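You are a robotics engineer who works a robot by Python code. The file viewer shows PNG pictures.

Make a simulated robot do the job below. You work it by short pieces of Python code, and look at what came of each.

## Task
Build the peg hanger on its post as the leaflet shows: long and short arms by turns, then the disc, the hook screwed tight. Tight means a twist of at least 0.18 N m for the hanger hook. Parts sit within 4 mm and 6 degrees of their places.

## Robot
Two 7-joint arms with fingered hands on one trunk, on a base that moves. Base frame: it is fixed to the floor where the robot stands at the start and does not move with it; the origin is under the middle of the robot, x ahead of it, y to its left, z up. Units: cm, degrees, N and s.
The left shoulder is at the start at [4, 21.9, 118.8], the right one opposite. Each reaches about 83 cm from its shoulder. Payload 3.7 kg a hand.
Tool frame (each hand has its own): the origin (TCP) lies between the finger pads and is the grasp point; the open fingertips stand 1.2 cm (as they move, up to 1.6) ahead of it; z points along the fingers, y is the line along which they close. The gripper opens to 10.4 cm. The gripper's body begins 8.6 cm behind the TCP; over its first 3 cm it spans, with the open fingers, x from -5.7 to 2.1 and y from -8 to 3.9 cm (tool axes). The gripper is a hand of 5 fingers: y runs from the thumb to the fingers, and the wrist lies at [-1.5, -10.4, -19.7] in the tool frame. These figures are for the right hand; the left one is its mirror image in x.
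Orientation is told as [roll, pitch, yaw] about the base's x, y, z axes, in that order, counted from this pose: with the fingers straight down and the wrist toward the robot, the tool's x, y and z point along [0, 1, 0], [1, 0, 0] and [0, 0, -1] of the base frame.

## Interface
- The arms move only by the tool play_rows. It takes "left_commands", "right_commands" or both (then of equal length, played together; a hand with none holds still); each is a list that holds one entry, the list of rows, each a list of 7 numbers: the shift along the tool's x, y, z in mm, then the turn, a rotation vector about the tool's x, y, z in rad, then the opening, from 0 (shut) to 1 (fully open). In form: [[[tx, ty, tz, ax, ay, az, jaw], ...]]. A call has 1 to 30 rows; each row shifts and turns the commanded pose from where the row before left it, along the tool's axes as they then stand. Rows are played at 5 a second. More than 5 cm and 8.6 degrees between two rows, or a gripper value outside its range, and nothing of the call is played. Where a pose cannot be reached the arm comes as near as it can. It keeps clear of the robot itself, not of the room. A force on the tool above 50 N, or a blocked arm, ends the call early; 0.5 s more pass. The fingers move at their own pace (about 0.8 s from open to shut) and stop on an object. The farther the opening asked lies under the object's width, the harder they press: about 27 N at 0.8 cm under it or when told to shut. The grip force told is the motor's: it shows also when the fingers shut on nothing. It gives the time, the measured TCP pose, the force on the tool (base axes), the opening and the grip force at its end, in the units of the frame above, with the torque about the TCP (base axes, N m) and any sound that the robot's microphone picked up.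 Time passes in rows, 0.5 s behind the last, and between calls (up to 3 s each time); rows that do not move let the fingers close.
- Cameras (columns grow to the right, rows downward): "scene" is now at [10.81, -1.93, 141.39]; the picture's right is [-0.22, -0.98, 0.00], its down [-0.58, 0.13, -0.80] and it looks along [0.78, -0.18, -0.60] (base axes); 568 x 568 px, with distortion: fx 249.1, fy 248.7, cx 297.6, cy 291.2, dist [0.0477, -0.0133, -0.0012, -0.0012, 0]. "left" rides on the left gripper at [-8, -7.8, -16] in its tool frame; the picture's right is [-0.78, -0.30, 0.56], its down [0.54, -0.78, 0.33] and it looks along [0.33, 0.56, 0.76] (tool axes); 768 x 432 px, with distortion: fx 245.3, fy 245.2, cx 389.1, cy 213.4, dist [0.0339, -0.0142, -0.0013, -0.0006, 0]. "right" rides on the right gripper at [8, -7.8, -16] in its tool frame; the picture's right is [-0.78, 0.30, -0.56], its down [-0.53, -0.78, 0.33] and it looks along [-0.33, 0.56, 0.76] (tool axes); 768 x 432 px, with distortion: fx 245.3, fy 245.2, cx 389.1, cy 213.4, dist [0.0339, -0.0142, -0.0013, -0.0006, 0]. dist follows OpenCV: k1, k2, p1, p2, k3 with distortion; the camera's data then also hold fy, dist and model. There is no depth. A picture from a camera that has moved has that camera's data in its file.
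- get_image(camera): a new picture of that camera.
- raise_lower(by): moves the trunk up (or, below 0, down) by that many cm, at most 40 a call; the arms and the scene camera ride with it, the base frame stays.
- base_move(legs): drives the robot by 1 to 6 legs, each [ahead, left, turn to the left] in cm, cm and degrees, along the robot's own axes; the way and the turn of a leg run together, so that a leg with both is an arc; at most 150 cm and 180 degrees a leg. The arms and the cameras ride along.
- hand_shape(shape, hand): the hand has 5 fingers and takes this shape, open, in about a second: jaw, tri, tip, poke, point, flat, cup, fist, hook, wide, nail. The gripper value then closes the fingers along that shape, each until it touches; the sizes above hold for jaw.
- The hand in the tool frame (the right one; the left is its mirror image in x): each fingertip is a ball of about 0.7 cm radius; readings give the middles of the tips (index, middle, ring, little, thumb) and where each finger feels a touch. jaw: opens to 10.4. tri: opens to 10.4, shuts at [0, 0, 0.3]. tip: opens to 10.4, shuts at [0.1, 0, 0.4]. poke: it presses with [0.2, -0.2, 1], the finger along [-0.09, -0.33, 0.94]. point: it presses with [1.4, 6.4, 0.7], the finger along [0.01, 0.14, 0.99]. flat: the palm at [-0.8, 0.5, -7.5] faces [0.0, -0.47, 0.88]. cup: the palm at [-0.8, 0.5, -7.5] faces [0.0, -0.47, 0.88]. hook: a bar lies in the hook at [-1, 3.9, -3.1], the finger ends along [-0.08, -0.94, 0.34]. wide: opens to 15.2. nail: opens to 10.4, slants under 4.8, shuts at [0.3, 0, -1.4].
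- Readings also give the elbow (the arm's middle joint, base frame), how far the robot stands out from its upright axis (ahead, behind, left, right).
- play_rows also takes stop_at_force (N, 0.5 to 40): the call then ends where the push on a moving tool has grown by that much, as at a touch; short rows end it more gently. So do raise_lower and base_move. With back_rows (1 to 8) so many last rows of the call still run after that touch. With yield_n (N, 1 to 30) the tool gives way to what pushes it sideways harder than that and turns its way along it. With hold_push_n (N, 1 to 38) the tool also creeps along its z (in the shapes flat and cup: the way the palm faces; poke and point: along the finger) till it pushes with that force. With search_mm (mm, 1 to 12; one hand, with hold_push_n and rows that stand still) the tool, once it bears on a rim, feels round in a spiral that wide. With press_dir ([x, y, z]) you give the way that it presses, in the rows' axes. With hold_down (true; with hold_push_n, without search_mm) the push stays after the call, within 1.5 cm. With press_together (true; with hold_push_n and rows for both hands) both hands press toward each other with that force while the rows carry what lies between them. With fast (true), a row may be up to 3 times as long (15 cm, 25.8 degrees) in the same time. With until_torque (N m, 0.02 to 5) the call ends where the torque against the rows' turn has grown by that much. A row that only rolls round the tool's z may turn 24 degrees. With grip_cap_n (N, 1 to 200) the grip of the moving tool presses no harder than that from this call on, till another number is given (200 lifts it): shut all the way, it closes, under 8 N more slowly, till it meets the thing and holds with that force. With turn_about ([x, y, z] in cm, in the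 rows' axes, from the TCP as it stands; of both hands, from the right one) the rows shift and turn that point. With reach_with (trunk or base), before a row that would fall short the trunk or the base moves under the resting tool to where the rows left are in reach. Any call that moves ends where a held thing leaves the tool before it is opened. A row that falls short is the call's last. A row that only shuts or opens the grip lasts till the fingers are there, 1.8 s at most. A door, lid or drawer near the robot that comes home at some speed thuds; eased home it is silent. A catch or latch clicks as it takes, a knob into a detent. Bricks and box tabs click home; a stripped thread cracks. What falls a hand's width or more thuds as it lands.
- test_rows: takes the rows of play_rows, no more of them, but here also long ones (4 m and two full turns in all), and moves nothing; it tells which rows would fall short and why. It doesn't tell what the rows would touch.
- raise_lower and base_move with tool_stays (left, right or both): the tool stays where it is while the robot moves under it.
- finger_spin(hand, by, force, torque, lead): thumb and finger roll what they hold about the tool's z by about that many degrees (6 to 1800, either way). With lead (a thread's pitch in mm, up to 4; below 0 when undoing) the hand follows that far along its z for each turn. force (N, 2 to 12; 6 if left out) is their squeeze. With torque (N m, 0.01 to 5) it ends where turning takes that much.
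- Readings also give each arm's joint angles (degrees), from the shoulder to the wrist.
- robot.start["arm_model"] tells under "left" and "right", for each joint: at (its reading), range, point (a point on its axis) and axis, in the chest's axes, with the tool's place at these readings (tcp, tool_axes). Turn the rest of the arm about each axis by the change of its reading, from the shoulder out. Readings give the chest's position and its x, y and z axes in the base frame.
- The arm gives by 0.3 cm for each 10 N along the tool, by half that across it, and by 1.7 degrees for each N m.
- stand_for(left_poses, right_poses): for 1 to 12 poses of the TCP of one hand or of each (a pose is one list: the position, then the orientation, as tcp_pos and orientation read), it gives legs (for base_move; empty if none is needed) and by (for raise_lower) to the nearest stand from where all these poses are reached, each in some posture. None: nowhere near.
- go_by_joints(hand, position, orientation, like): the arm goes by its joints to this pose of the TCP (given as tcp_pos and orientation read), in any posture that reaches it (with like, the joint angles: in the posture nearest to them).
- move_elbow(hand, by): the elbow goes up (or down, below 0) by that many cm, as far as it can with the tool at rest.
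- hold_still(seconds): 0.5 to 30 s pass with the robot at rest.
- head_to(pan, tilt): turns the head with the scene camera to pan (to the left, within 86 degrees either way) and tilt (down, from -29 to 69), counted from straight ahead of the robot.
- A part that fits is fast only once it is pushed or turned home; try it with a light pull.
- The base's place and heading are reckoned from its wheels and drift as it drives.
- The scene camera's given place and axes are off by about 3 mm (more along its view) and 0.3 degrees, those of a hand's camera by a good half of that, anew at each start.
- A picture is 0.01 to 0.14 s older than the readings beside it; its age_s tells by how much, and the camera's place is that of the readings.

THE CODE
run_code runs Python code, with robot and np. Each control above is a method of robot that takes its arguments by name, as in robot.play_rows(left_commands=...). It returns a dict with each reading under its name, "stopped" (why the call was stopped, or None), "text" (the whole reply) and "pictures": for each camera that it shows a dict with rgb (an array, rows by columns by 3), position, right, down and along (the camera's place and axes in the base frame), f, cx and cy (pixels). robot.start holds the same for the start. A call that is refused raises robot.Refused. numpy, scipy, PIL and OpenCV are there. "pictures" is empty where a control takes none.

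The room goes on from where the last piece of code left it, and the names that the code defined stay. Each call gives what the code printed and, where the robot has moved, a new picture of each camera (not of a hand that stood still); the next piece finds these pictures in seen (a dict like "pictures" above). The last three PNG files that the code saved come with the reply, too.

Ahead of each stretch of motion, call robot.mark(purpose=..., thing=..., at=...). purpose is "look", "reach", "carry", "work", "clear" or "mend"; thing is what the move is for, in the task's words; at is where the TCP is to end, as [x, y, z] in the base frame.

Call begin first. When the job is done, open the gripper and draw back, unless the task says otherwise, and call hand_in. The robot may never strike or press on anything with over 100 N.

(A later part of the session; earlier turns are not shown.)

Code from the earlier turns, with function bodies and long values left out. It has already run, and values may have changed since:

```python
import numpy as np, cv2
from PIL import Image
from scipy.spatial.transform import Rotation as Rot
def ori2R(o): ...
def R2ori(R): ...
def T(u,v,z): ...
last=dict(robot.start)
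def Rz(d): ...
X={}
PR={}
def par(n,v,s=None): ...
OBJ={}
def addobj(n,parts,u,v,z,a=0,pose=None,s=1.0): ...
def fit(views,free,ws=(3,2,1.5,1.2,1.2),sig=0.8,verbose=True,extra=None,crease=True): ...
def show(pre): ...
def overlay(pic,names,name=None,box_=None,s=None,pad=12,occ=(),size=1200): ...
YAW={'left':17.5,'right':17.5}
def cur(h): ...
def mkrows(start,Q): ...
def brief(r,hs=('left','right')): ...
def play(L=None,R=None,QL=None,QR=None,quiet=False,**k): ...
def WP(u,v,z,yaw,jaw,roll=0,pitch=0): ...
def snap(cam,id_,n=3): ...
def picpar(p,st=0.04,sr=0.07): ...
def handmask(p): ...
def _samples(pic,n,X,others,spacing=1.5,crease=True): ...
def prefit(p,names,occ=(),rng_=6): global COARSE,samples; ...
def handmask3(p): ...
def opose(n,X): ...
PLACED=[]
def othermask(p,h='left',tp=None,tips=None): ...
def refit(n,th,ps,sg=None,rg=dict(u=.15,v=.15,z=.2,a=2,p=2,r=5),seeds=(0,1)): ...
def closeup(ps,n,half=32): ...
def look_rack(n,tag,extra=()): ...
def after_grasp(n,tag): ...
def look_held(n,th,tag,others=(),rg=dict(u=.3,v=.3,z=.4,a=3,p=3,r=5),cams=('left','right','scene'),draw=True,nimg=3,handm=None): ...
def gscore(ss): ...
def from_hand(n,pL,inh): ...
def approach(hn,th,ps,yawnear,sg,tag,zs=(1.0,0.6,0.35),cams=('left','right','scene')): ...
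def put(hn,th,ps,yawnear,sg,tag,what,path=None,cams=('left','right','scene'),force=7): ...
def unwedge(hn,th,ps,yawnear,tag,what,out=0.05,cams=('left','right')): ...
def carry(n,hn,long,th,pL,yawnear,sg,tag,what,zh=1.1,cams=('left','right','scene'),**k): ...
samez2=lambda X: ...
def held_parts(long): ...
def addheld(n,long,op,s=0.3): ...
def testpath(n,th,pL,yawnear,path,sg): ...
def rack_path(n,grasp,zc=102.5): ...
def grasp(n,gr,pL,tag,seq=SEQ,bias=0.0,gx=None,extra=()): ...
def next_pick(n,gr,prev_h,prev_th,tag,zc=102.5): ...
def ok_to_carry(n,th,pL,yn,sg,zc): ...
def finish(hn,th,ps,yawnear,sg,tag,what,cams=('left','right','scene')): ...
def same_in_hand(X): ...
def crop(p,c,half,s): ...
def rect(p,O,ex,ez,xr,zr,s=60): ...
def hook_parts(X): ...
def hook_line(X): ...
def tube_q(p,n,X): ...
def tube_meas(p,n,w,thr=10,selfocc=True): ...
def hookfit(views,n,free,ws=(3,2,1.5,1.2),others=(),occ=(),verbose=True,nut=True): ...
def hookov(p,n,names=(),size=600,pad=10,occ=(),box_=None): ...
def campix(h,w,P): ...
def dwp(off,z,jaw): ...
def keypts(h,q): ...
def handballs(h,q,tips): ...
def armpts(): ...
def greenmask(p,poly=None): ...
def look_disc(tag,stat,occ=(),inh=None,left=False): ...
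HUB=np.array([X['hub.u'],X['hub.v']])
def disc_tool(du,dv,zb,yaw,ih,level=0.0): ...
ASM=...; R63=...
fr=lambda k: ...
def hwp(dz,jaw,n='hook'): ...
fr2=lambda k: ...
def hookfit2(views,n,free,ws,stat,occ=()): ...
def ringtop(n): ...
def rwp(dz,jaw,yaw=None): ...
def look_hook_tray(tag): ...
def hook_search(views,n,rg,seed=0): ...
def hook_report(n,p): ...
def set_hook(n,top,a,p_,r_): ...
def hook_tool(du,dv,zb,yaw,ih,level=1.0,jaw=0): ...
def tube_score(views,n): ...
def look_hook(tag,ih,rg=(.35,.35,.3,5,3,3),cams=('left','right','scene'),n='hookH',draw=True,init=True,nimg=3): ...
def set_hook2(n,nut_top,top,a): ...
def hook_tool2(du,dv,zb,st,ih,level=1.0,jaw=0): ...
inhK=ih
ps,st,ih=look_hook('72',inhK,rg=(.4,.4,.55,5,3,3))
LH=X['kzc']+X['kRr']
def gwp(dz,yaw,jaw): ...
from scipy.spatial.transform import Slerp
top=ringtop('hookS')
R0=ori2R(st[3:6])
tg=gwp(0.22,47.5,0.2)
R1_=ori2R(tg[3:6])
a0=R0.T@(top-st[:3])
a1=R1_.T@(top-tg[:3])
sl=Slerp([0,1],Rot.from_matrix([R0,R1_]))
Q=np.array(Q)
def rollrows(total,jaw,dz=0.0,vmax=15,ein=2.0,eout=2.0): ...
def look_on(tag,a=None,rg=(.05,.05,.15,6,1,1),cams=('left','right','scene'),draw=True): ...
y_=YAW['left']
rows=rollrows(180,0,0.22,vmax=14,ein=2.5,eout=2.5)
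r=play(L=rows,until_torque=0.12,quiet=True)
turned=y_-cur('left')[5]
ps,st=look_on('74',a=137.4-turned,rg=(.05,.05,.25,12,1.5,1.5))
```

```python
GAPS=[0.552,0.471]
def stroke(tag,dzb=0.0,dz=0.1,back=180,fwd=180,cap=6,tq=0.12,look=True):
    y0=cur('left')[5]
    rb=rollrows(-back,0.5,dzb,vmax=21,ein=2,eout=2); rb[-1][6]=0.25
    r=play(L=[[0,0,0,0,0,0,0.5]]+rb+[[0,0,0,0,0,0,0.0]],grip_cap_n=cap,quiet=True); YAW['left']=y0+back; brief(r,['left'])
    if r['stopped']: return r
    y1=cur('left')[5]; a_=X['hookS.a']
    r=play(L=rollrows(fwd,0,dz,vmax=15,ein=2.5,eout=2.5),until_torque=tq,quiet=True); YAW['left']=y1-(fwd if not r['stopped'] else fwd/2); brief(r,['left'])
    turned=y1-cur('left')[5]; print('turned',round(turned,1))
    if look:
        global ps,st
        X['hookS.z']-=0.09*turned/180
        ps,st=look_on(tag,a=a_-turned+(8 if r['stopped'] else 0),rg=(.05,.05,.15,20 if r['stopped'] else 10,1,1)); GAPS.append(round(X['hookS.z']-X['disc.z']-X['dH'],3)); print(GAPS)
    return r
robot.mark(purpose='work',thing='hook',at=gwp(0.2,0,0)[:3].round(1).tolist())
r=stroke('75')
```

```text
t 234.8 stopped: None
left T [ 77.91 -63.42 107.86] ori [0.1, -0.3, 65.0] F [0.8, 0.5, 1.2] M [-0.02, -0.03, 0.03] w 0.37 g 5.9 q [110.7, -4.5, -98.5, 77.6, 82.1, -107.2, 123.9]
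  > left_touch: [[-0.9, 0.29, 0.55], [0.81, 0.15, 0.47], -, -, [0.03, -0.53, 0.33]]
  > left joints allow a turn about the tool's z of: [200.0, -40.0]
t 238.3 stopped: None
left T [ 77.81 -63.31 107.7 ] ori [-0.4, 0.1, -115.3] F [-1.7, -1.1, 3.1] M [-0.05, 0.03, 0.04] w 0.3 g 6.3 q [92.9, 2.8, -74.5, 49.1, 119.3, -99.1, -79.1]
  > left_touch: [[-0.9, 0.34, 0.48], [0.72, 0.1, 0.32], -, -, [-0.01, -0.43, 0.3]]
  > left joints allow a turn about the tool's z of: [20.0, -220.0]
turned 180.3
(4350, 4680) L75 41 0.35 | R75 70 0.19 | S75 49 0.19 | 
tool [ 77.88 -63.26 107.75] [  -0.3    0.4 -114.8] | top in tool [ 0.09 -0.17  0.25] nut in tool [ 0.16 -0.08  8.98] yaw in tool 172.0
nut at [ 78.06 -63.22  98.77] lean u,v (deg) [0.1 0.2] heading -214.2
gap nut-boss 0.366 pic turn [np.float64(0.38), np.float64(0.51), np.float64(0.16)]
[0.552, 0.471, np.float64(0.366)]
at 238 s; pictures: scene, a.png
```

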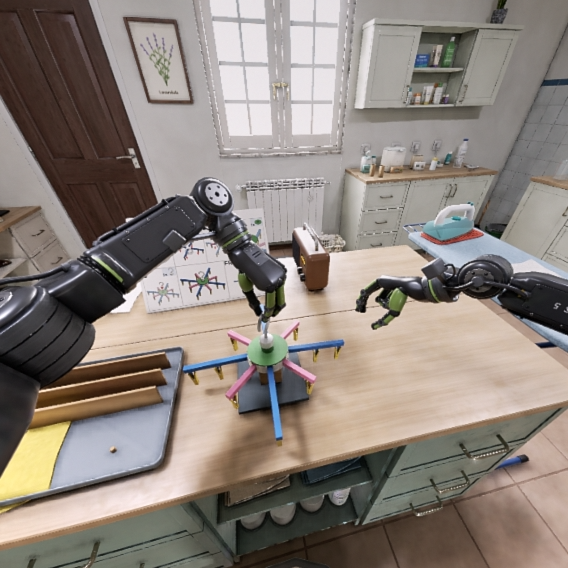

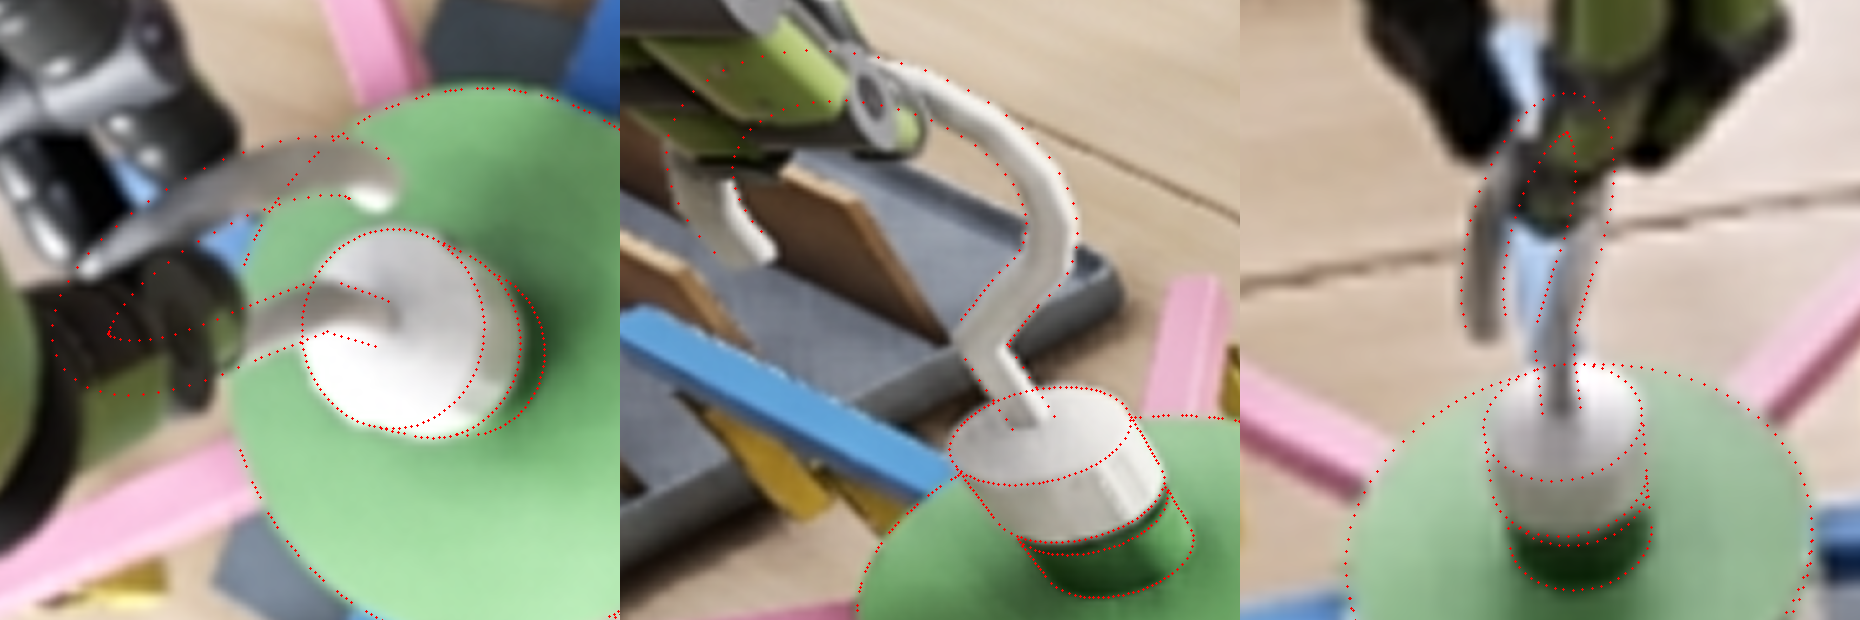

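```python
def hub_turn(ps,apply=True):
    """turn of the hub with its arms, and of the base plate, against the room (pictures placed by the robot's readings and the plate)"""
    sv=dict(X); base={n:(X[n+'.u'],X[n+'.v'],X[n+'.a']) for n in ['hub']+PLACED}; par('dH.a',0,5); par('dH.u',0,.3); par('dH.v',0,.3); old={n:OBJ[n]['pose'] for n in base}
    def mk(n):
        def f(X,pic):
            t,R=opose(n,X); Q=Rz(X['dH.a']); c=T(HUB[0],HUB[1],0); return Q@(t-c)+c+T(X['dH.u'],X['dH.v'],0)-T(0,0,0),Q@R
        return f
    for n in base: OBJ[n]['pose']=mk(n)
    try:
        ids=[p['id'] for p in ps]
        for p in ps:
            for k in 'xyz': PR[f"{p['id']}.t{k}"]=(0.15 if k=='z' else 0,0.1); PR[f"{p['id']}.r{k}"]=(0,0.12)
        fit([(p,['hub','plate']+PLACED,['disc','hookS']) for p in ps],lambda k:k.split('.')[0] in ids or k.startswith('dH.'),ws=(3,2.5,2,1.5,1.2))
        show('dH.'); print([[round(X[f'{i}.r{k}'],2) for k in 'xyz'] for i in ids]); out=(X['dH.a'],X['dH.u'],X['dH.v'])
        overlay(ps[1],['hub','plate']+PLACED,'b.png',occ=['disc','hookS'],size=1300)
    finally:
        for n in base: OBJ[n]['pose']=old[n]
    return out
o=hub_turn(ps)
```

```text
left L75 1820 mad 0.29 | right R75 1829 mad 0.23 | scene S75 849 mad 0.16 | 
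dH.a=-0.56(0.05) dH.u=0.02(0.01) dH.v=0.00(0.01)
[[np.float64(0.23), np.float64(-0.38), np.float64(-0.12)], [np.float64(0.17), np.float64(0.05), np.float64(0.1)], [np.float64(0.09), np.float64(0.08), np.float64(-0.19)]]
at 238 s; pictures: b.png
```

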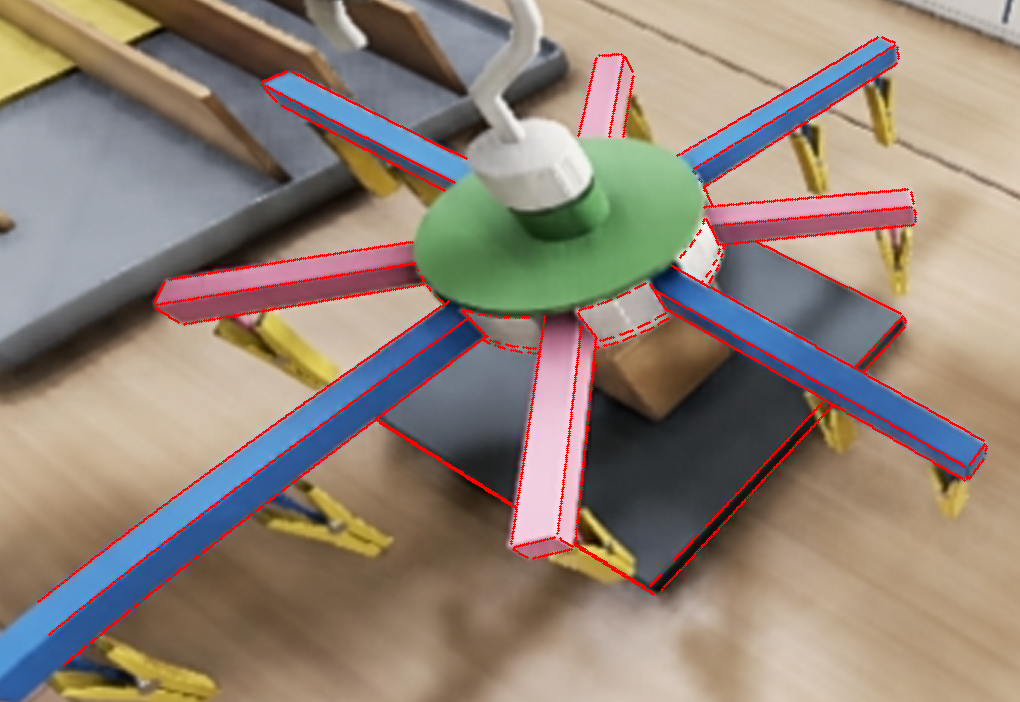

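```python
def regdiff(A,B,name):
    g=lambda p:cv2.GaussianBlur(cv2.cvtColor(p['rgb'],cv2.COLOR_RGB2GRAY).astype(np.float32),(0,0),0.8)
    a,b=g(A),g(B); hp=lambda f:f-cv2.GaussianBlur(f,(0,0),5)
    pts=cv2.goodFeaturesToTrack(a.astype(np.uint8),600,0.01,5); nx,s_,e=cv2.calcOpticalFlowPyrLK((hp(a)+128).clip(0,255).astype(np.uint8),(hp(b)+128).clip(0,255).astype(np.uint8),pts,None,winSize=(13,13),maxLevel=2)
    P=pts[:,0]; D=(nx-pts)[:,0]
    bg=(s_[:,0]>0)&~R63['mask'][P[:,1].astype(int),P[:,0].astype(int)]
    named={'plate near':(229,311),'plate right':(311,223),'long -90 tip':(338,268),'long 0 tip':(305,133),'long 180 tip':(10,345),'short -135':(195,298),'short -45':(314,186),'tray corner':(199,138),'leaflet corner':(380,139),'leaflet left':(229,82),'radio':(426,163),'rail':(105,176),'tray edge':(8,238)}
    q=np.float32(list(named.values()))[:,None]; nq,_,_=cv2.calcOpticalFlowPyrLK((hp(a)+128).clip(0,255).astype(np.uint8),(hp(b)+128).clip(0,255).astype(np.uint8),q,None,winSize=(15,15),maxLevel=1)
    for k,d in zip(named,(nq-q)[:,0]): print(k,d.round(2),end='; ')
    print()
regdiff(R63,ps[1],'c.png')
```

```text
plate near [-0.31 -0.47]; plate right [-0.23 -0.27]; long -90 tip [-2.02  0.  ]; long 0 tip [0.57 0.27]; long 180 tip [-2.64 -2.98]; short -135 [-3.17 -1.03]; short -45 [-0.58 -0.55]; tray corner [-0.19 -0.32]; leaflet corner [-0.47 -0.43]; leaflet left [ 0.08 -0.29]; radio [ 0.02 -0.23]; rail [-0.31 -0.24]; tray edge [-0.26 -0.34];
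at 238 s; pictures: none, as the robot has not moved
```

```python
HT0=0
def apply_turn(o):
    global HT0
    a,du,dv=o; Q=Rz(a)[:2,:2]; HT0+=a
    for n in ['hub']+PLACED:
        p=Q@(np.array([X[n+'.u'],X[n+'.v']])-HUB)+HUB+[du,dv]; X[n+'.u'],X[n+'.v']=p; X[n+'.a']+=a
    print('hub turned in all',round(HT0,2))
apply_turn(o); apply_turn(hub_turn(ps))
r=stroke('76',dzb=-0.05,dz=0.08)
apply_turn(hub_turn(ps)); regdiff(R63,ps[1],'c.png')
```

```text
hub turned in all -0.56
left L75 1820 mad 0.29 | right R75 1829 mad 0.23 | scene S75 849 mad 0.16 | 
dH.a=-0.00(0.05) dH.u=0.00(0.01) dH.v=-0.00(0.01)
[[np.float64(0.23), np.float64(-0.38), np.float64(-0.12)], [np.float64(0.17), np.float64(0.05), np.float64(0.1)], [np.float64(0.09), np.float64(0.08), np.float64(-0.19)]]
hub turned in all -0.56
t 244.2 stopped: None
left T [ 77.91 -63.44 107.52] ori [-0.1, -0.4, 64.7] F [0.7, 1.3, 0.0] M [0.02, -0.03, 0.03] w 0.56 g 6.4 q [110.1, -4.4, -98.3, 77.9, 81.3, -107.2, 124.1]
  > left_touch: [[-0.85, 0.38, 0.34], [0.83, 0.05, 0.32], -, -, [-0.01, -0.5, 0.23]]
  > left joints allow a turn about the tool's z of: [200.0, -40.0]
t 247.7 stopped: None
left T [ 77.86 -63.37 107.38] ori [0.0, 0.2, -115.4] F [-1.0, -0.1, 0.5] M [0.01, 0.02, 0.02] w 0.42 g 5.6 q [93.4, 2.9, -74.7, 49.5, 119.7, -99.1, -78.8]
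  > left_touch: [[-0.88, 0.54, 0.49], [0.73, 0.0, 0.29], -, -, [0.08, -0.51, 0.21]]
  > left joints allow a turn about the tool's z of: [20.0, -220.0]
turned 180.1
(4050, 5117) L76 47 0.27 | R76 69 0.14 | S76 23 0.44 | 
tool [ 77.85 -63.26 107.55] [  -0.3    0.5 -114.4] | top in tool [ 0.14 -0.15  0.09] nut in tool [ 0.19 -0.09  8.82] yaw in tool -15.5
nut at [ 78.07 -63.24  98.73] lean u,v (deg) [-0.2  0. ] heading -386.4
gap nut-boss 0.329 pic turn [np.float64(1.02), np.float64(1.09), np.float64(0.57)]
[0.552, 0.471, np.float64(0.366), np.float64(0.329)]
left L76 1825 mad 0.26 | right R76 1815 mad 0.21 | scene S76 790 mad 0.19 | 
dH.a=-1.24(0.05) dH.u=0.04(0.01) dH.v=-0.02(0.01)
[[np.float64(0.12), np.float64(-0.28), np.float64(-0.07)], [np.float64(-0.13), np.float64(0.18), np.float64(0.05)], [np.float64(0.01), np.float64(0.07), np.float64(-0.09)]]
hub turned in all -1.8
plate near [-0.22 -0.31]; plate right [-0.1  -0.07]; long -90 tip [-3.22  3.3 ]; long 0 tip [2.68 0.84]; long 180 tip [-3.61 -4.83]; short -135 [-5.29  0.55]; short -45 [-0.04  1.22]; tray corner [-0.02 -0.33]; leaflet corner [-0.07 -0.11]; leaflet left [-0.  -0.2]; radio [ 0.03 -0.2 ]; rail [-0.14 -0.  ]; tray edge [-0.17 -0.2 ];
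at 248 s; pictures: scene, a.png, b.png
```

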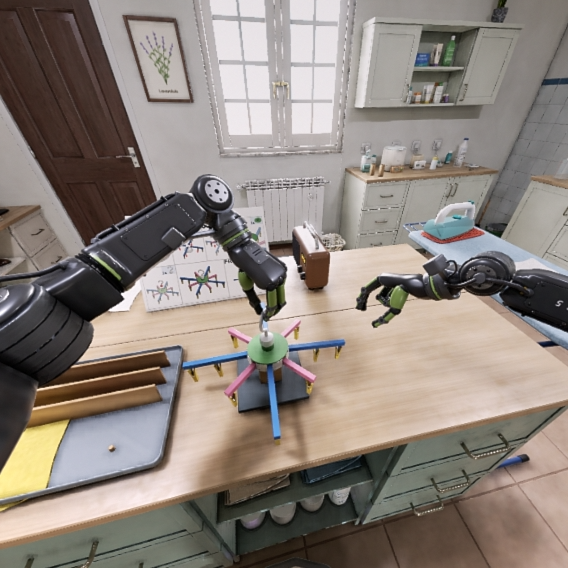

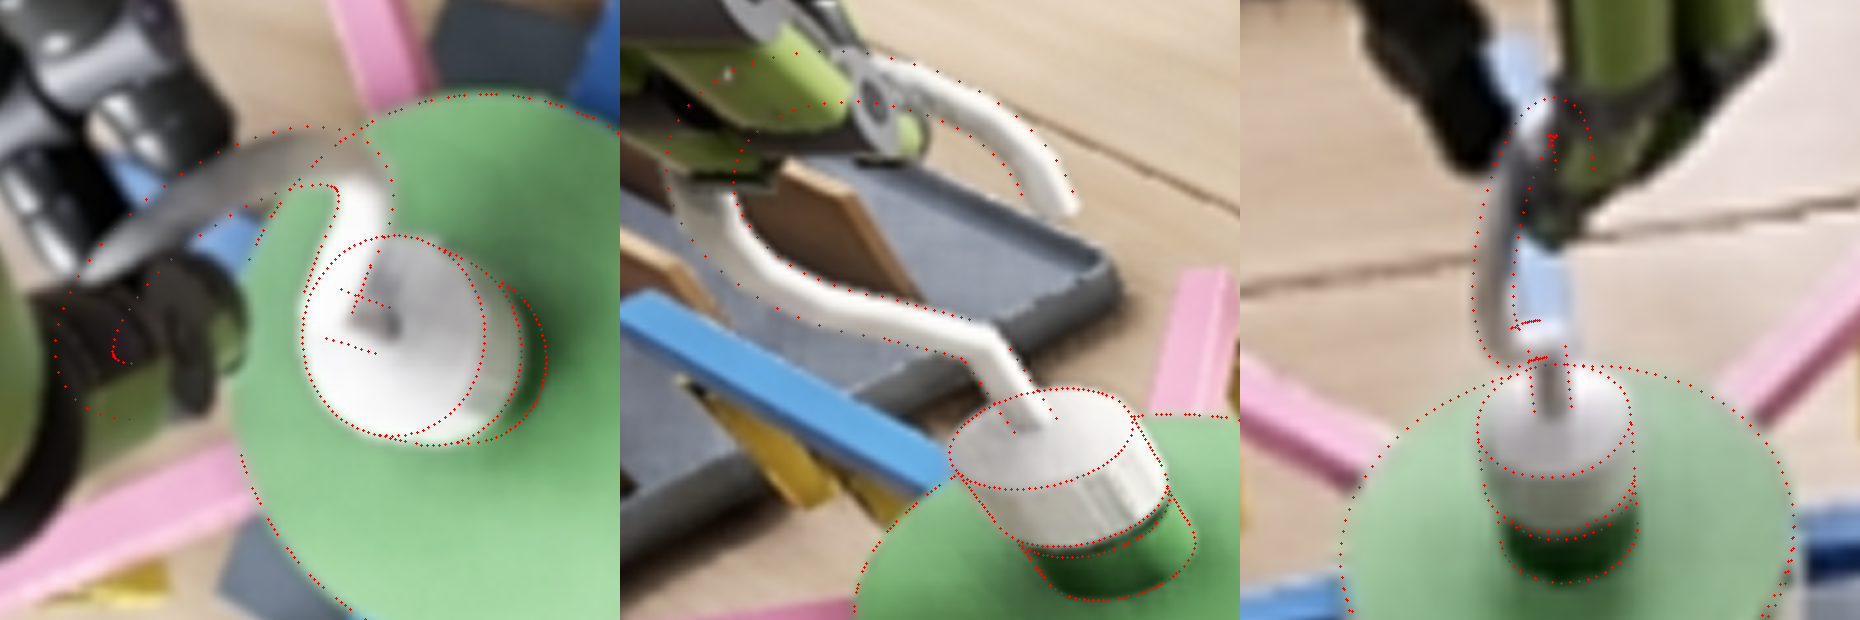

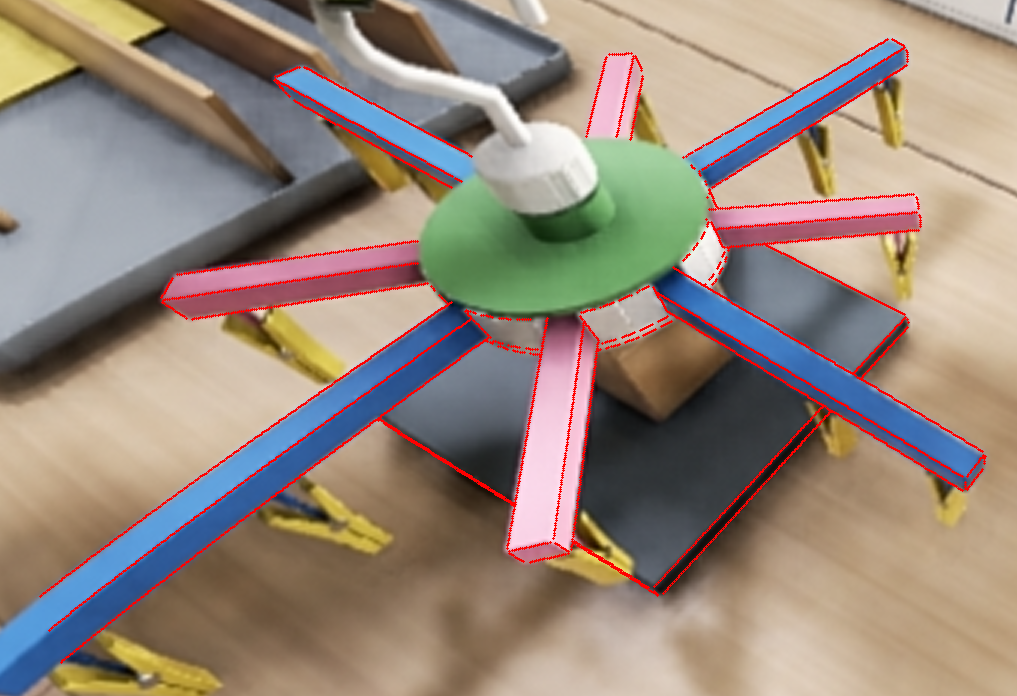

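```python
def windrows(back,d,jaw,vmax=21):
    s0=cur('left'); rr=rollrows(-back,jaw,0,vmax=vmax,ein=2,eout=2); f=np.cumsum([x[5] for x in rr]); f=f/f[-1]
    R0=ori2R(s0[3:6]); rows=[]; fp=0
    for x,g in zip(rr,f):
        R=R0@Rot.from_rotvec([0,0,-np.radians(back)*fp]).as_matrix(); sh=R.T@(np.array(d)*(g-fp))*10; rows.append([float(sh[0]),float(sh[1]),float(sh[2]),0,0,x[5],jaw]); fp=g
    return rows
def dT(du,dv,dz): return T(du,dv,dz)-T(0,0,0)
def stroke(tag,d=(0,0,0),dz=0.08,back=180,fwd=180,cap=8,tq=0.12,look=True):
    y0=cur('left')[5]
    rb=windrows(back,dT(*d),0.5); rb[-1][6]=0.25
    r=play(L=[[0,0,0,0,0,0,0.5]]+rb+[[0,0,0,0,0,0,0.0]],grip_cap_n=cap,quiet=True); YAW['left']=y0+back; brief(r,['left'])
    if r['stopped']: return r
    y1=cur('left')[5]; a_=X['hookS.a']
    r=play(L=rollrows(fwd,0,dz,vmax=15,ein=2.5,eout=2.5),until_torque=tq,quiet=True); YAW['left']=y1-(fwd if not r['stopped'] else fwd/2); brief(r,['left'])
    turned=y1-cur('left')[5]; print('turned',round(turned,1))
    if look:
        global ps,st
        X['hookS.z']-=0.075*turned/180
        ps,st=look_on(tag,a=a_-turned+(8 if r['stopped'] else 0),rg=(.05,.05,.15,25 if r['stopped'] else 14,1,1)); GAPS.append(round(float(X['hookS.z']-X['disc.z']-X['dH']),3)); print(GAPS)
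        apply_turn(hub_turn(ps))
    return r
r=stroke('77',d=(0.12,0.04,0.15),back=184,fwd=184)
```

```text
t 253.6 stopped: None
left T [ 78.04 -63.29 107.84] ori [0.2, -0.2, 68.4] F [-0.3, 0.9, 0.5] M [0.05, 0.01, 0.03] w 0.37 g 7.9 q [111.2, -5.5, -98.7, 75.0, 83.6, -108.7, 125.5]
  > left_touch: [[-0.88, 0.42, 0.54], [0.83, 0.14, 0.51], -, -, [0.01, -0.48, 0.46]]
  > left joints allow a turn about the tool's z of: [200.0, -40.0]
t 256.9 stopped: None
left T [ 77.98 -63.42 107.79] ori [0.2, 0.3, -115.2] F [-0.2, -1.1, 1.3] M [-0.02, -0.01, 0.06] w 0.25 g 8.0 q [93.7, 2.6, -74.6, 48.6, 119.6, -99.1, -79.3]
  > left_touch: [[-0.98, 0.42, 0.52], [0.57, 0.0, 0.5], -, -, [0.11, -0.51, 0.39]]
  > left joints allow a turn about the tool's z of: [20.0, -220.0]
turned 183.6
(3830, 4520) L77 41 0.62 | R77 76 0.23 | S77 44 0.21 | 
tool [ 78.   -63.37 107.85] [   0.5    0.6 -115.5] | top in tool [ 0.06 -0.17  0.5 ] nut in tool [-0.08 -0.09  9.24] yaw in tool 165.3
nut at [ 78.12 -63.24  98.62] lean u,v (deg) [ 0.4 -0.3] heading -568.2
gap nut-boss 0.212 pic turn [np.float64(-0.36), np.float64(-0.15), np.float64(-0.35)]
[0.552, 0.471, np.float64(0.366), np.float64(0.329), 0.212]
left L77 1823 mad 0.29 | right R77 1821 mad 0.22 | scene S77 792 mad 0.19 | 
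dH.a=0.34(0.05) dH.u=-0.02(0.01) dH.v=0.01(0.01)
[[np.float64(0.08), np.float64(-0.52), np.float64(-0.04)], [np.float64(0.06), np.float64(-0.23), np.float64(0.11)], [np.float64(0.05), np.float64(0.05), np.float64(-0.16)]]
hub turned in all -1.46
at 257 s; pictures: scene, left, a.png, b.png
```

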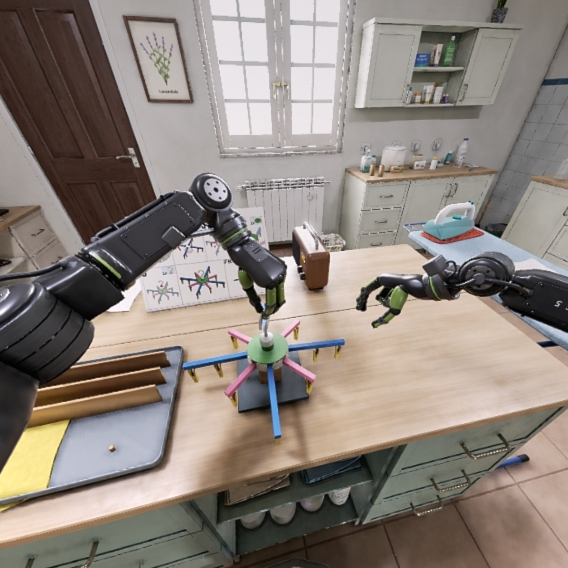

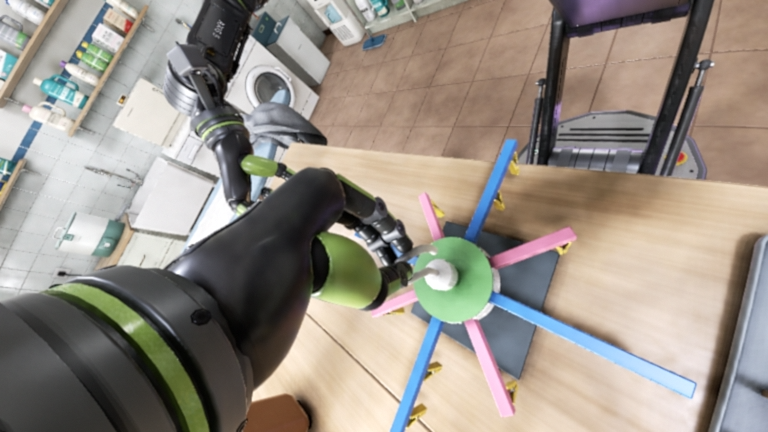

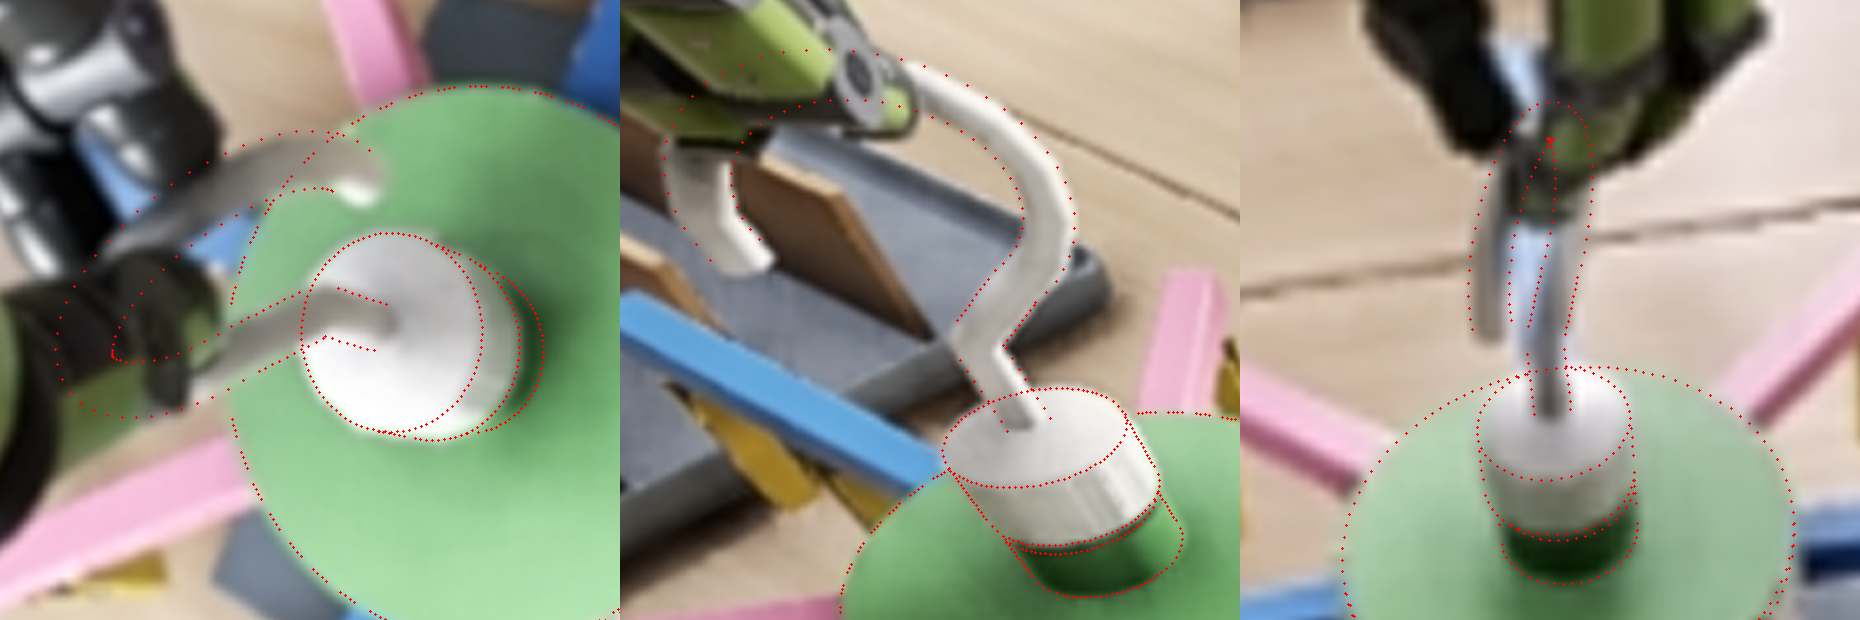

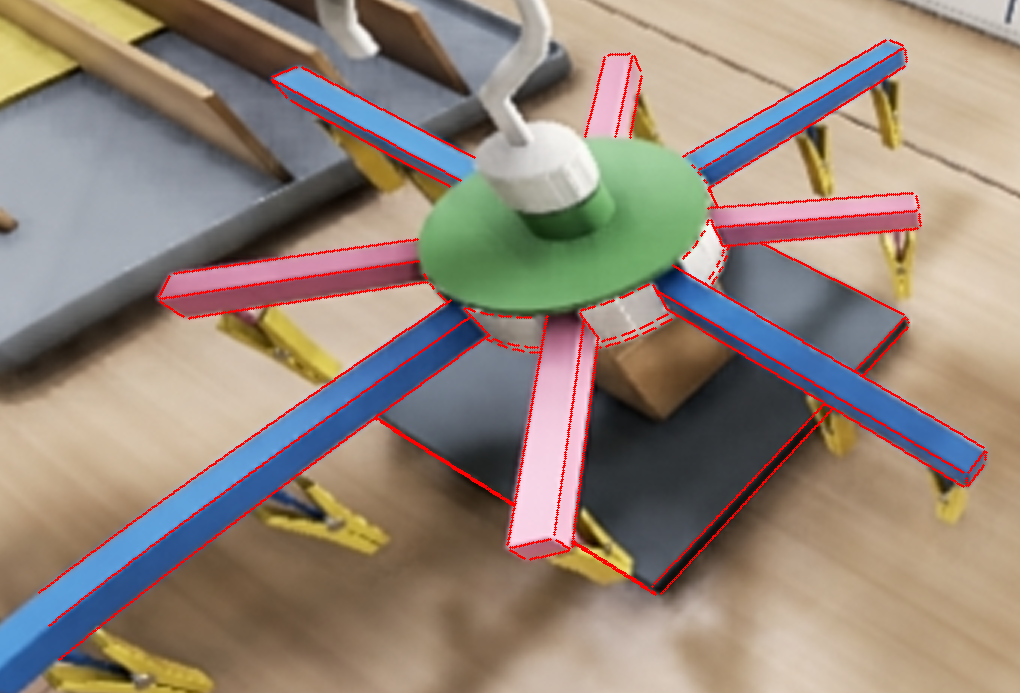

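```python
r=stroke('78',d=(0.03,0.08,-0.2),back=188,fwd=188,cap=12,tq=0.09); print(last['left_fingertips'])
```

```text
t 262.5 stopped: None
left T [ 78.03 -63.25 107.43] ori [0.4, 0.1, 72.7] F [-0.1, -0.2, -0.4] M [-0.01, -0.03, 0.04] w 0.18 g 12.3 q [110.3, -6.7, -98.8, 72.4, 84.3, -110.3, 128.0]
  > left_touch: [[-1.04, 0.33, 0.63], [0.84, 0.12, 0.43], -, -, [-0.05, -0.48, 0.1]]
  > left joints allow a turn about the tool's z of: [210.0, -30.0]
t 266.0 stopped: None
left T [ 77.97 -63.19 107.36] ori [-0.1, 0.1, -115.4] F [-0.6, -0.4, 0.0] M [-0.05, 0.01, 0.01] w 0.16 g 12.0 q [93.8, 2.6, -75.0, 48.3, 120.1, -99.4, -79.5]
  > left_touch: [[-0.91, 0.29, 0.38], [0.84, 0.06, 0.24], -, -, [0.0, -0.52, 0.22]]
  > left joints allow a turn about the tool's z of: [20.0, -220.0]
turned 188.1
(4366, 4574) L78 41 0.21 | R78 73 0.17 | S78 29 0.18 | 
tool [ 77.96 -63.19 107.39] [   0.2    0.6 -115.8] | top in tool [ 0.15 -0.15  0.11] nut in tool [0.11 0.03 8.84] yaw in tool -5.2
nut at [ 78.11 -63.24  98.55] lean u,v (deg) [0.3 0.4] heading -758.0
gap nut-boss 0.142 pic turn [np.float64(-0.26), np.float64(-0.04), np.float64(-0.4)]
[0.552, 0.471, np.float64(0.366), np.float64(0.329), 0.212, 0.142]
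left L78 1818 mad 0.32 | right R78 1823 mad 0.24 | scene S78 790 mad 0.16 | 
dH.a=0.30(0.05) dH.u=-0.02(0.01) dH.v=0.00(0.01)
[[np.float64(0.2), np.float64(-0.43), np.float64(-0.0)], [np.float64(0.37), np.float64(-0.39), np.float64(0.18)], [np.float64(0.14), np.float64(0.05), np.float64(-0.23)]]
hub turned in all -1.16
[[-0.85, 0.68, 0.51], [0.83, 0.62, 0.34], [2.48, -0.54, -6.44], [3.71, -0.54, -7.13], [-0.12, -0.99, 0.31]]
at 266 s; pictures: scene, left, a.png, b.png
```

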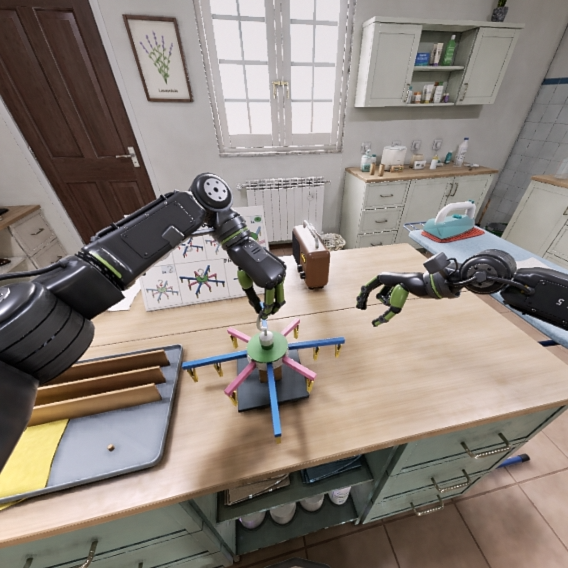

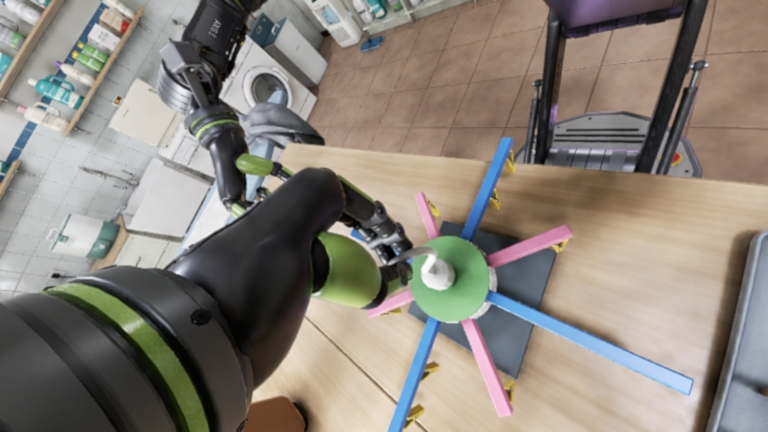

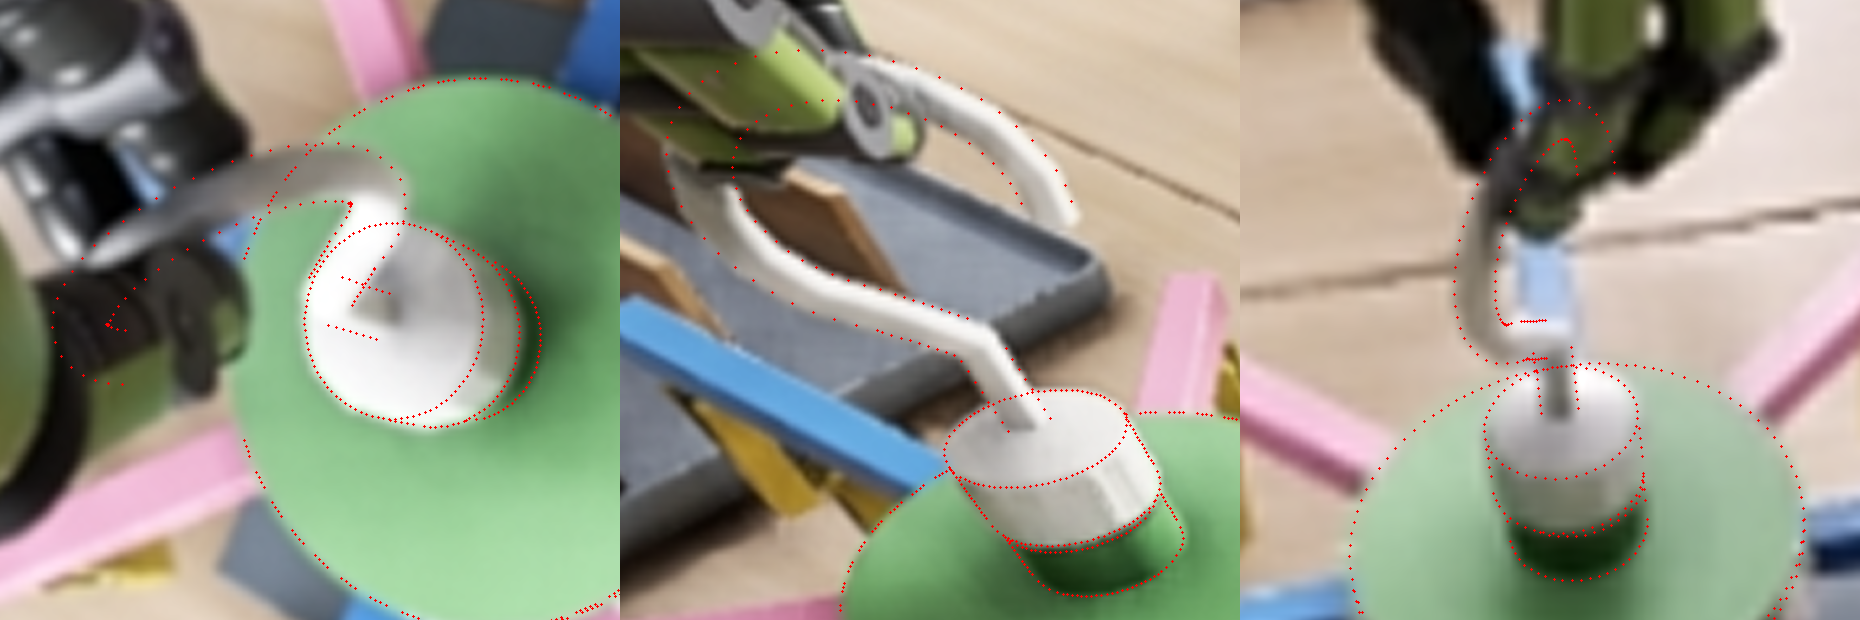

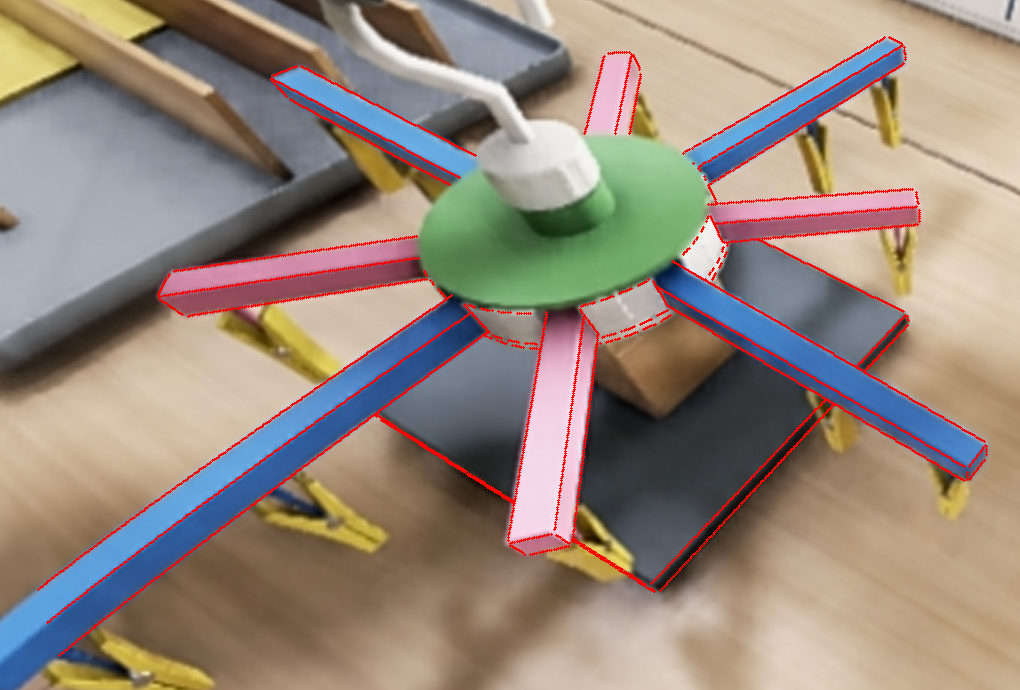

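```python
r=stroke('79',d=(0.03,-0.03,0.1),back=186,fwd=186,cap=12,tq=0.09); print(last['left_fingertips'])
```

```text
t 271.4 stopped: None
left T [ 77.9  -63.12 107.41] ori [0.2, -0.3, 70.7] F [0.4, 0.1, 0.3] M [0.02, 0.0, 0.01] w 0.1 g 12.3 q [109.1, -5.9, -97.3, 74.2, 81.9, -110.9, 127.2]
  > left_touch: [[-0.93, 0.06, 0.46], [0.84, 0.2, 0.36], -, -, [-0.06, -0.5, 0.32]]
  > left joints allow a turn about the tool's z of: [210.0, -40.0]
t 274.9 stopped: None
left T [ 77.97 -63.37 107.3 ] ori [0.0, 0.0, -115.3] F [-0.4, -1.5, 2.6] M [-0.05, 0.03, 0.02] w 0.0 g 11.9 q [92.4, 2.7, -73.8, 48.8, 118.4, -99.3, -79.5]
  > left_touch: [[-0.99, 0.12, 0.39], [0.79, 0.09, 0.44], -, -, [0.01, -0.63, 0.16]]
  > left joints allow a turn about the tool's z of: [20.0, -220.0]
turned 186.0
(3807, 4139) L79 41 0.30 | R79 62 0.24 | S79 48 0.22 | 
tool [ 77.95 -63.28 107.32] [   0.3    0.5 -115.7] | top in tool [ 0.1  -0.22  0.14] nut in tool [ 0.02 -0.07  8.87] yaw in tool 179.2
nut at [ 78.1  -63.21  98.45] lean u,v (deg) [0.6 0.2] heading -942.3
gap nut-boss 0.048 pic turn [np.float64(-0.42), np.float64(-0.05), np.float64(-0.41)]
[0.552, 0.471, np.float64(0.366), np.float64(0.329), 0.212, 0.142, 0.048]
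left L79 1838 mad 0.33 | right R79 1816 mad 0.25 | scene S79 793 mad 0.17 | 
dH.a=0.30(0.05) dH.u=0.01(0.01) dH.v=0.02(0.01)
[[np.float64(0.26), np.float64(-0.49), np.float64(-0.17)], [np.float64(0.41), np.float64(-0.3), np.float64(0.18)], [np.float64(0.17), np.float64(0.08), np.float64(-0.23)]]
hub turned in all -0.86
[[-0.89, 0.57, 0.51], [0.91, 0.62, 0.35], [2.53, -0.47, -6.52], [3.68, -0.59, -7.02], [0.01, -1.18, 0.27]]
at 275 s; pictures: scene, a.png, b.png
```

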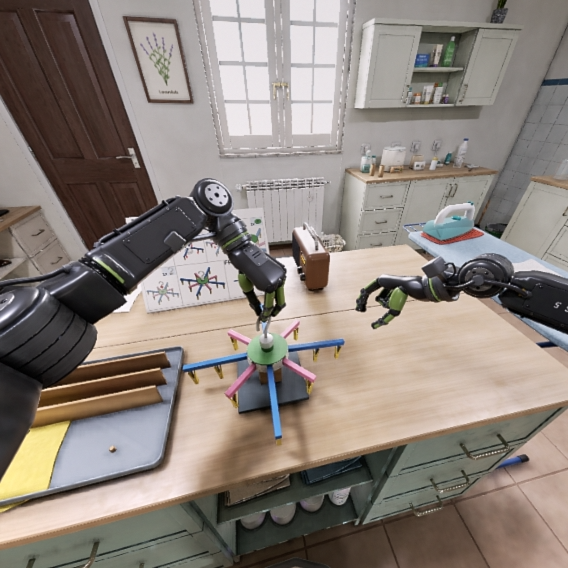

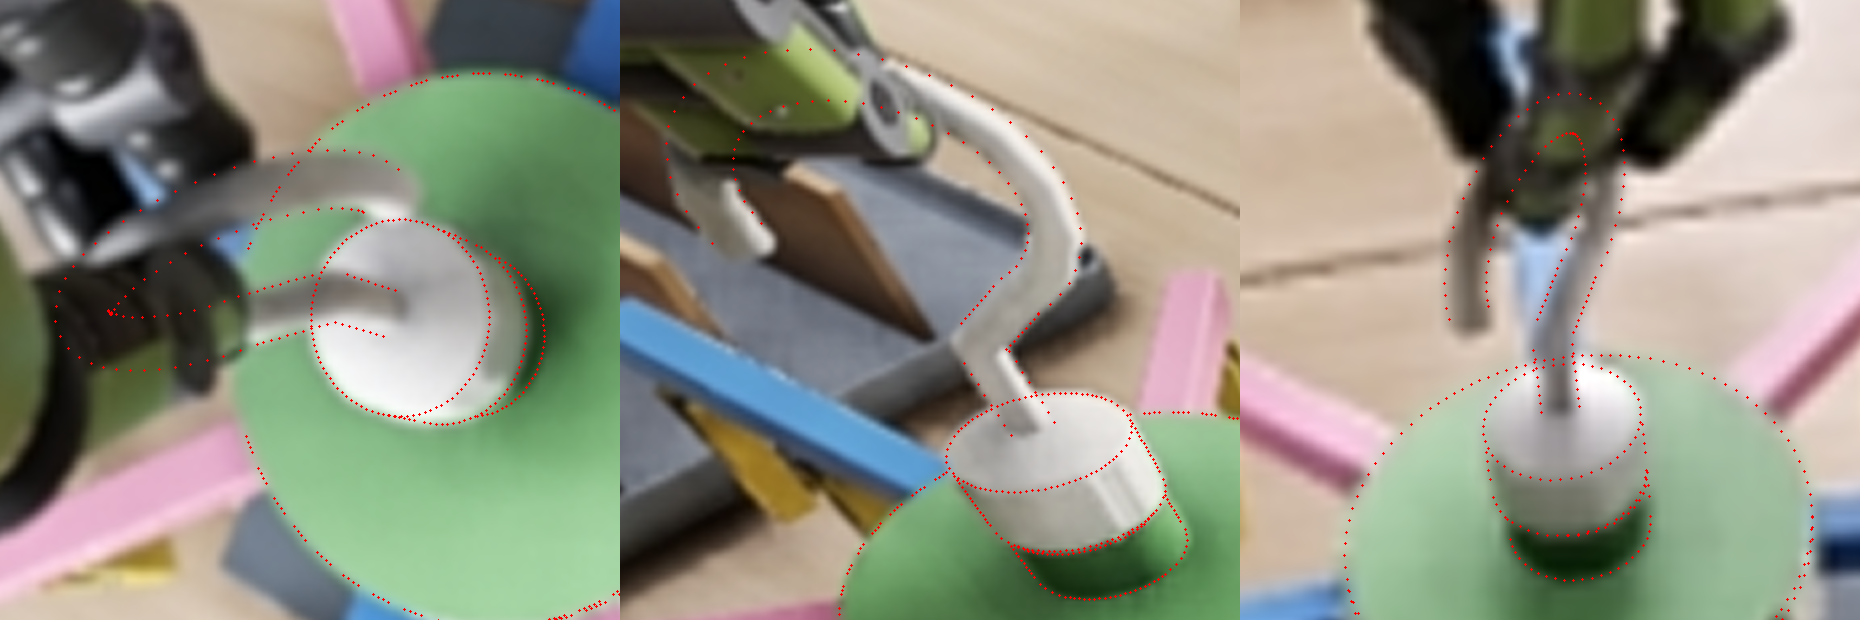

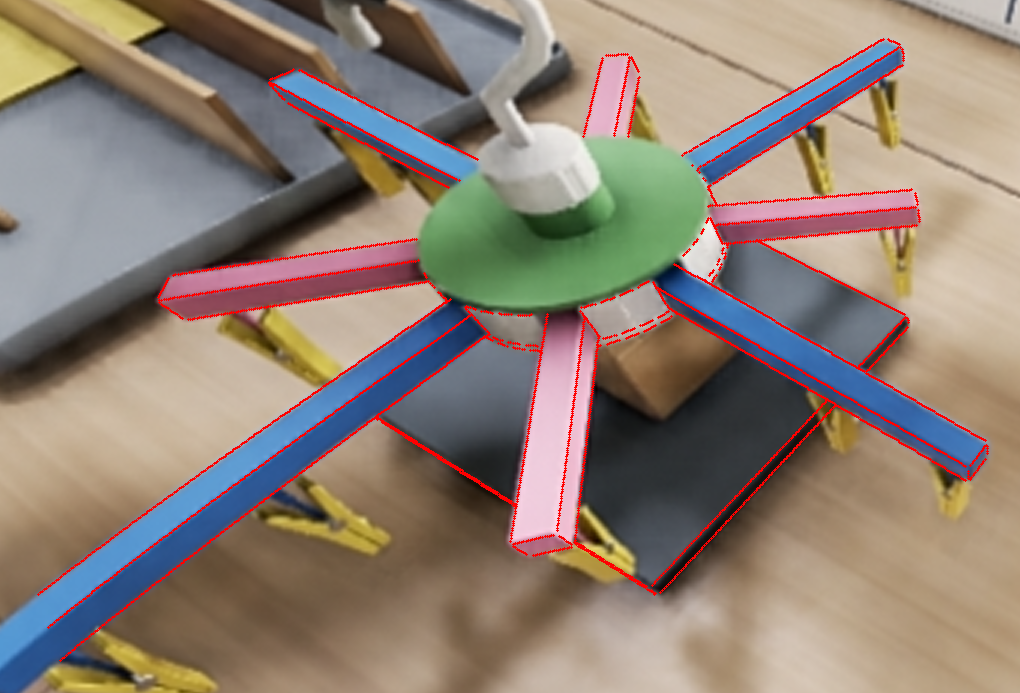

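```python
r=stroke('80',d=(0.05,0.0,0.08),back=184,fwd=184,cap=12,tq=0.09); print(last['left_fingertips'])
```

```text
t 280.4 stopped: None
left T [ 77.96 -63.31 107.3 ] ori [0.2, -0.1, 68.7] F [0.3, -1.0, -0.9] M [0.02, -0.02, -0.01] w 0.47 g 12.1 q [109.2, -5.3, -97.9, 75.6, 81.8, -109.2, 126.3]
  > left_touch: [[-0.78, 0.27, 0.37], [0.91, 0.44, 0.42], -, -, [0.05, -0.39, 0.33]]
  > left joints allow a turn about the tool's z of: [210.0, -40.0]
t 283.9 stopped: None
left T [ 77.98 -63.14 107.31] ori [-0.4, 0.2, -115.2] F [-0.5, -1.5, 2.8] M [-0.01, 0.06, 0.03] w 0.31 g 11.9 q [93.0, 2.8, -74.7, 48.8, 119.3, -99.2, -79.3]
  > left_touch: [[-0.74, 0.36, 0.41], [0.88, 0.32, 0.39], -, -, [-0.01, -0.42, 0.23]]
  > left joints allow a turn about the tool's z of: [20.0, -220.0]
turned 183.9
(4045, 4603) L80 43 0.32 | R80 74 0.16 | S80 46 0.37 | 
tool [ 77.98 -63.14 107.3 ] [  -0.3    0.5 -114.8] | top in tool [ 0.09 -0.07  0.15] nut in tool [0.18 0.07 8.89] yaw in tool -2.2
nut at [ 78.08 -63.23  98.41] lean u,v (deg) [0.  0.6] heading -1120.0
gap nut-boss 0.007 pic turn [np.float64(0.39), np.float64(0.5), np.float64(0.07)]
[0.552, 0.471, np.float64(0.366), np.float64(0.329), 0.212, 0.142, 0.048, 0.007]
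left L80 1815 mad 0.27 | right R80 1815 mad 0.24 | scene S80 790 mad 0.16 | 
dH.a=-0.53(0.05) dH.u=0.02(0.01) dH.v=-0.02(0.01)
[[np.float64(0.21), np.float64(-0.35), np.float64(-0.09)], [np.float64(0.25), np.float64(-0.0), np.float64(0.1)], [np.float64(0.11), np.float64(0.08), np.float64(-0.23)]]
hub turned in all -1.4
[[-0.8, 0.85, 0.39], [0.82, 0.81, 0.36], [2.43, -0.46, -6.64], [3.7, -0.52, -6.95], [-0.01, -0.98, 0.27]]
at 284 s; pictures: scene, left, a.png, b.png
```

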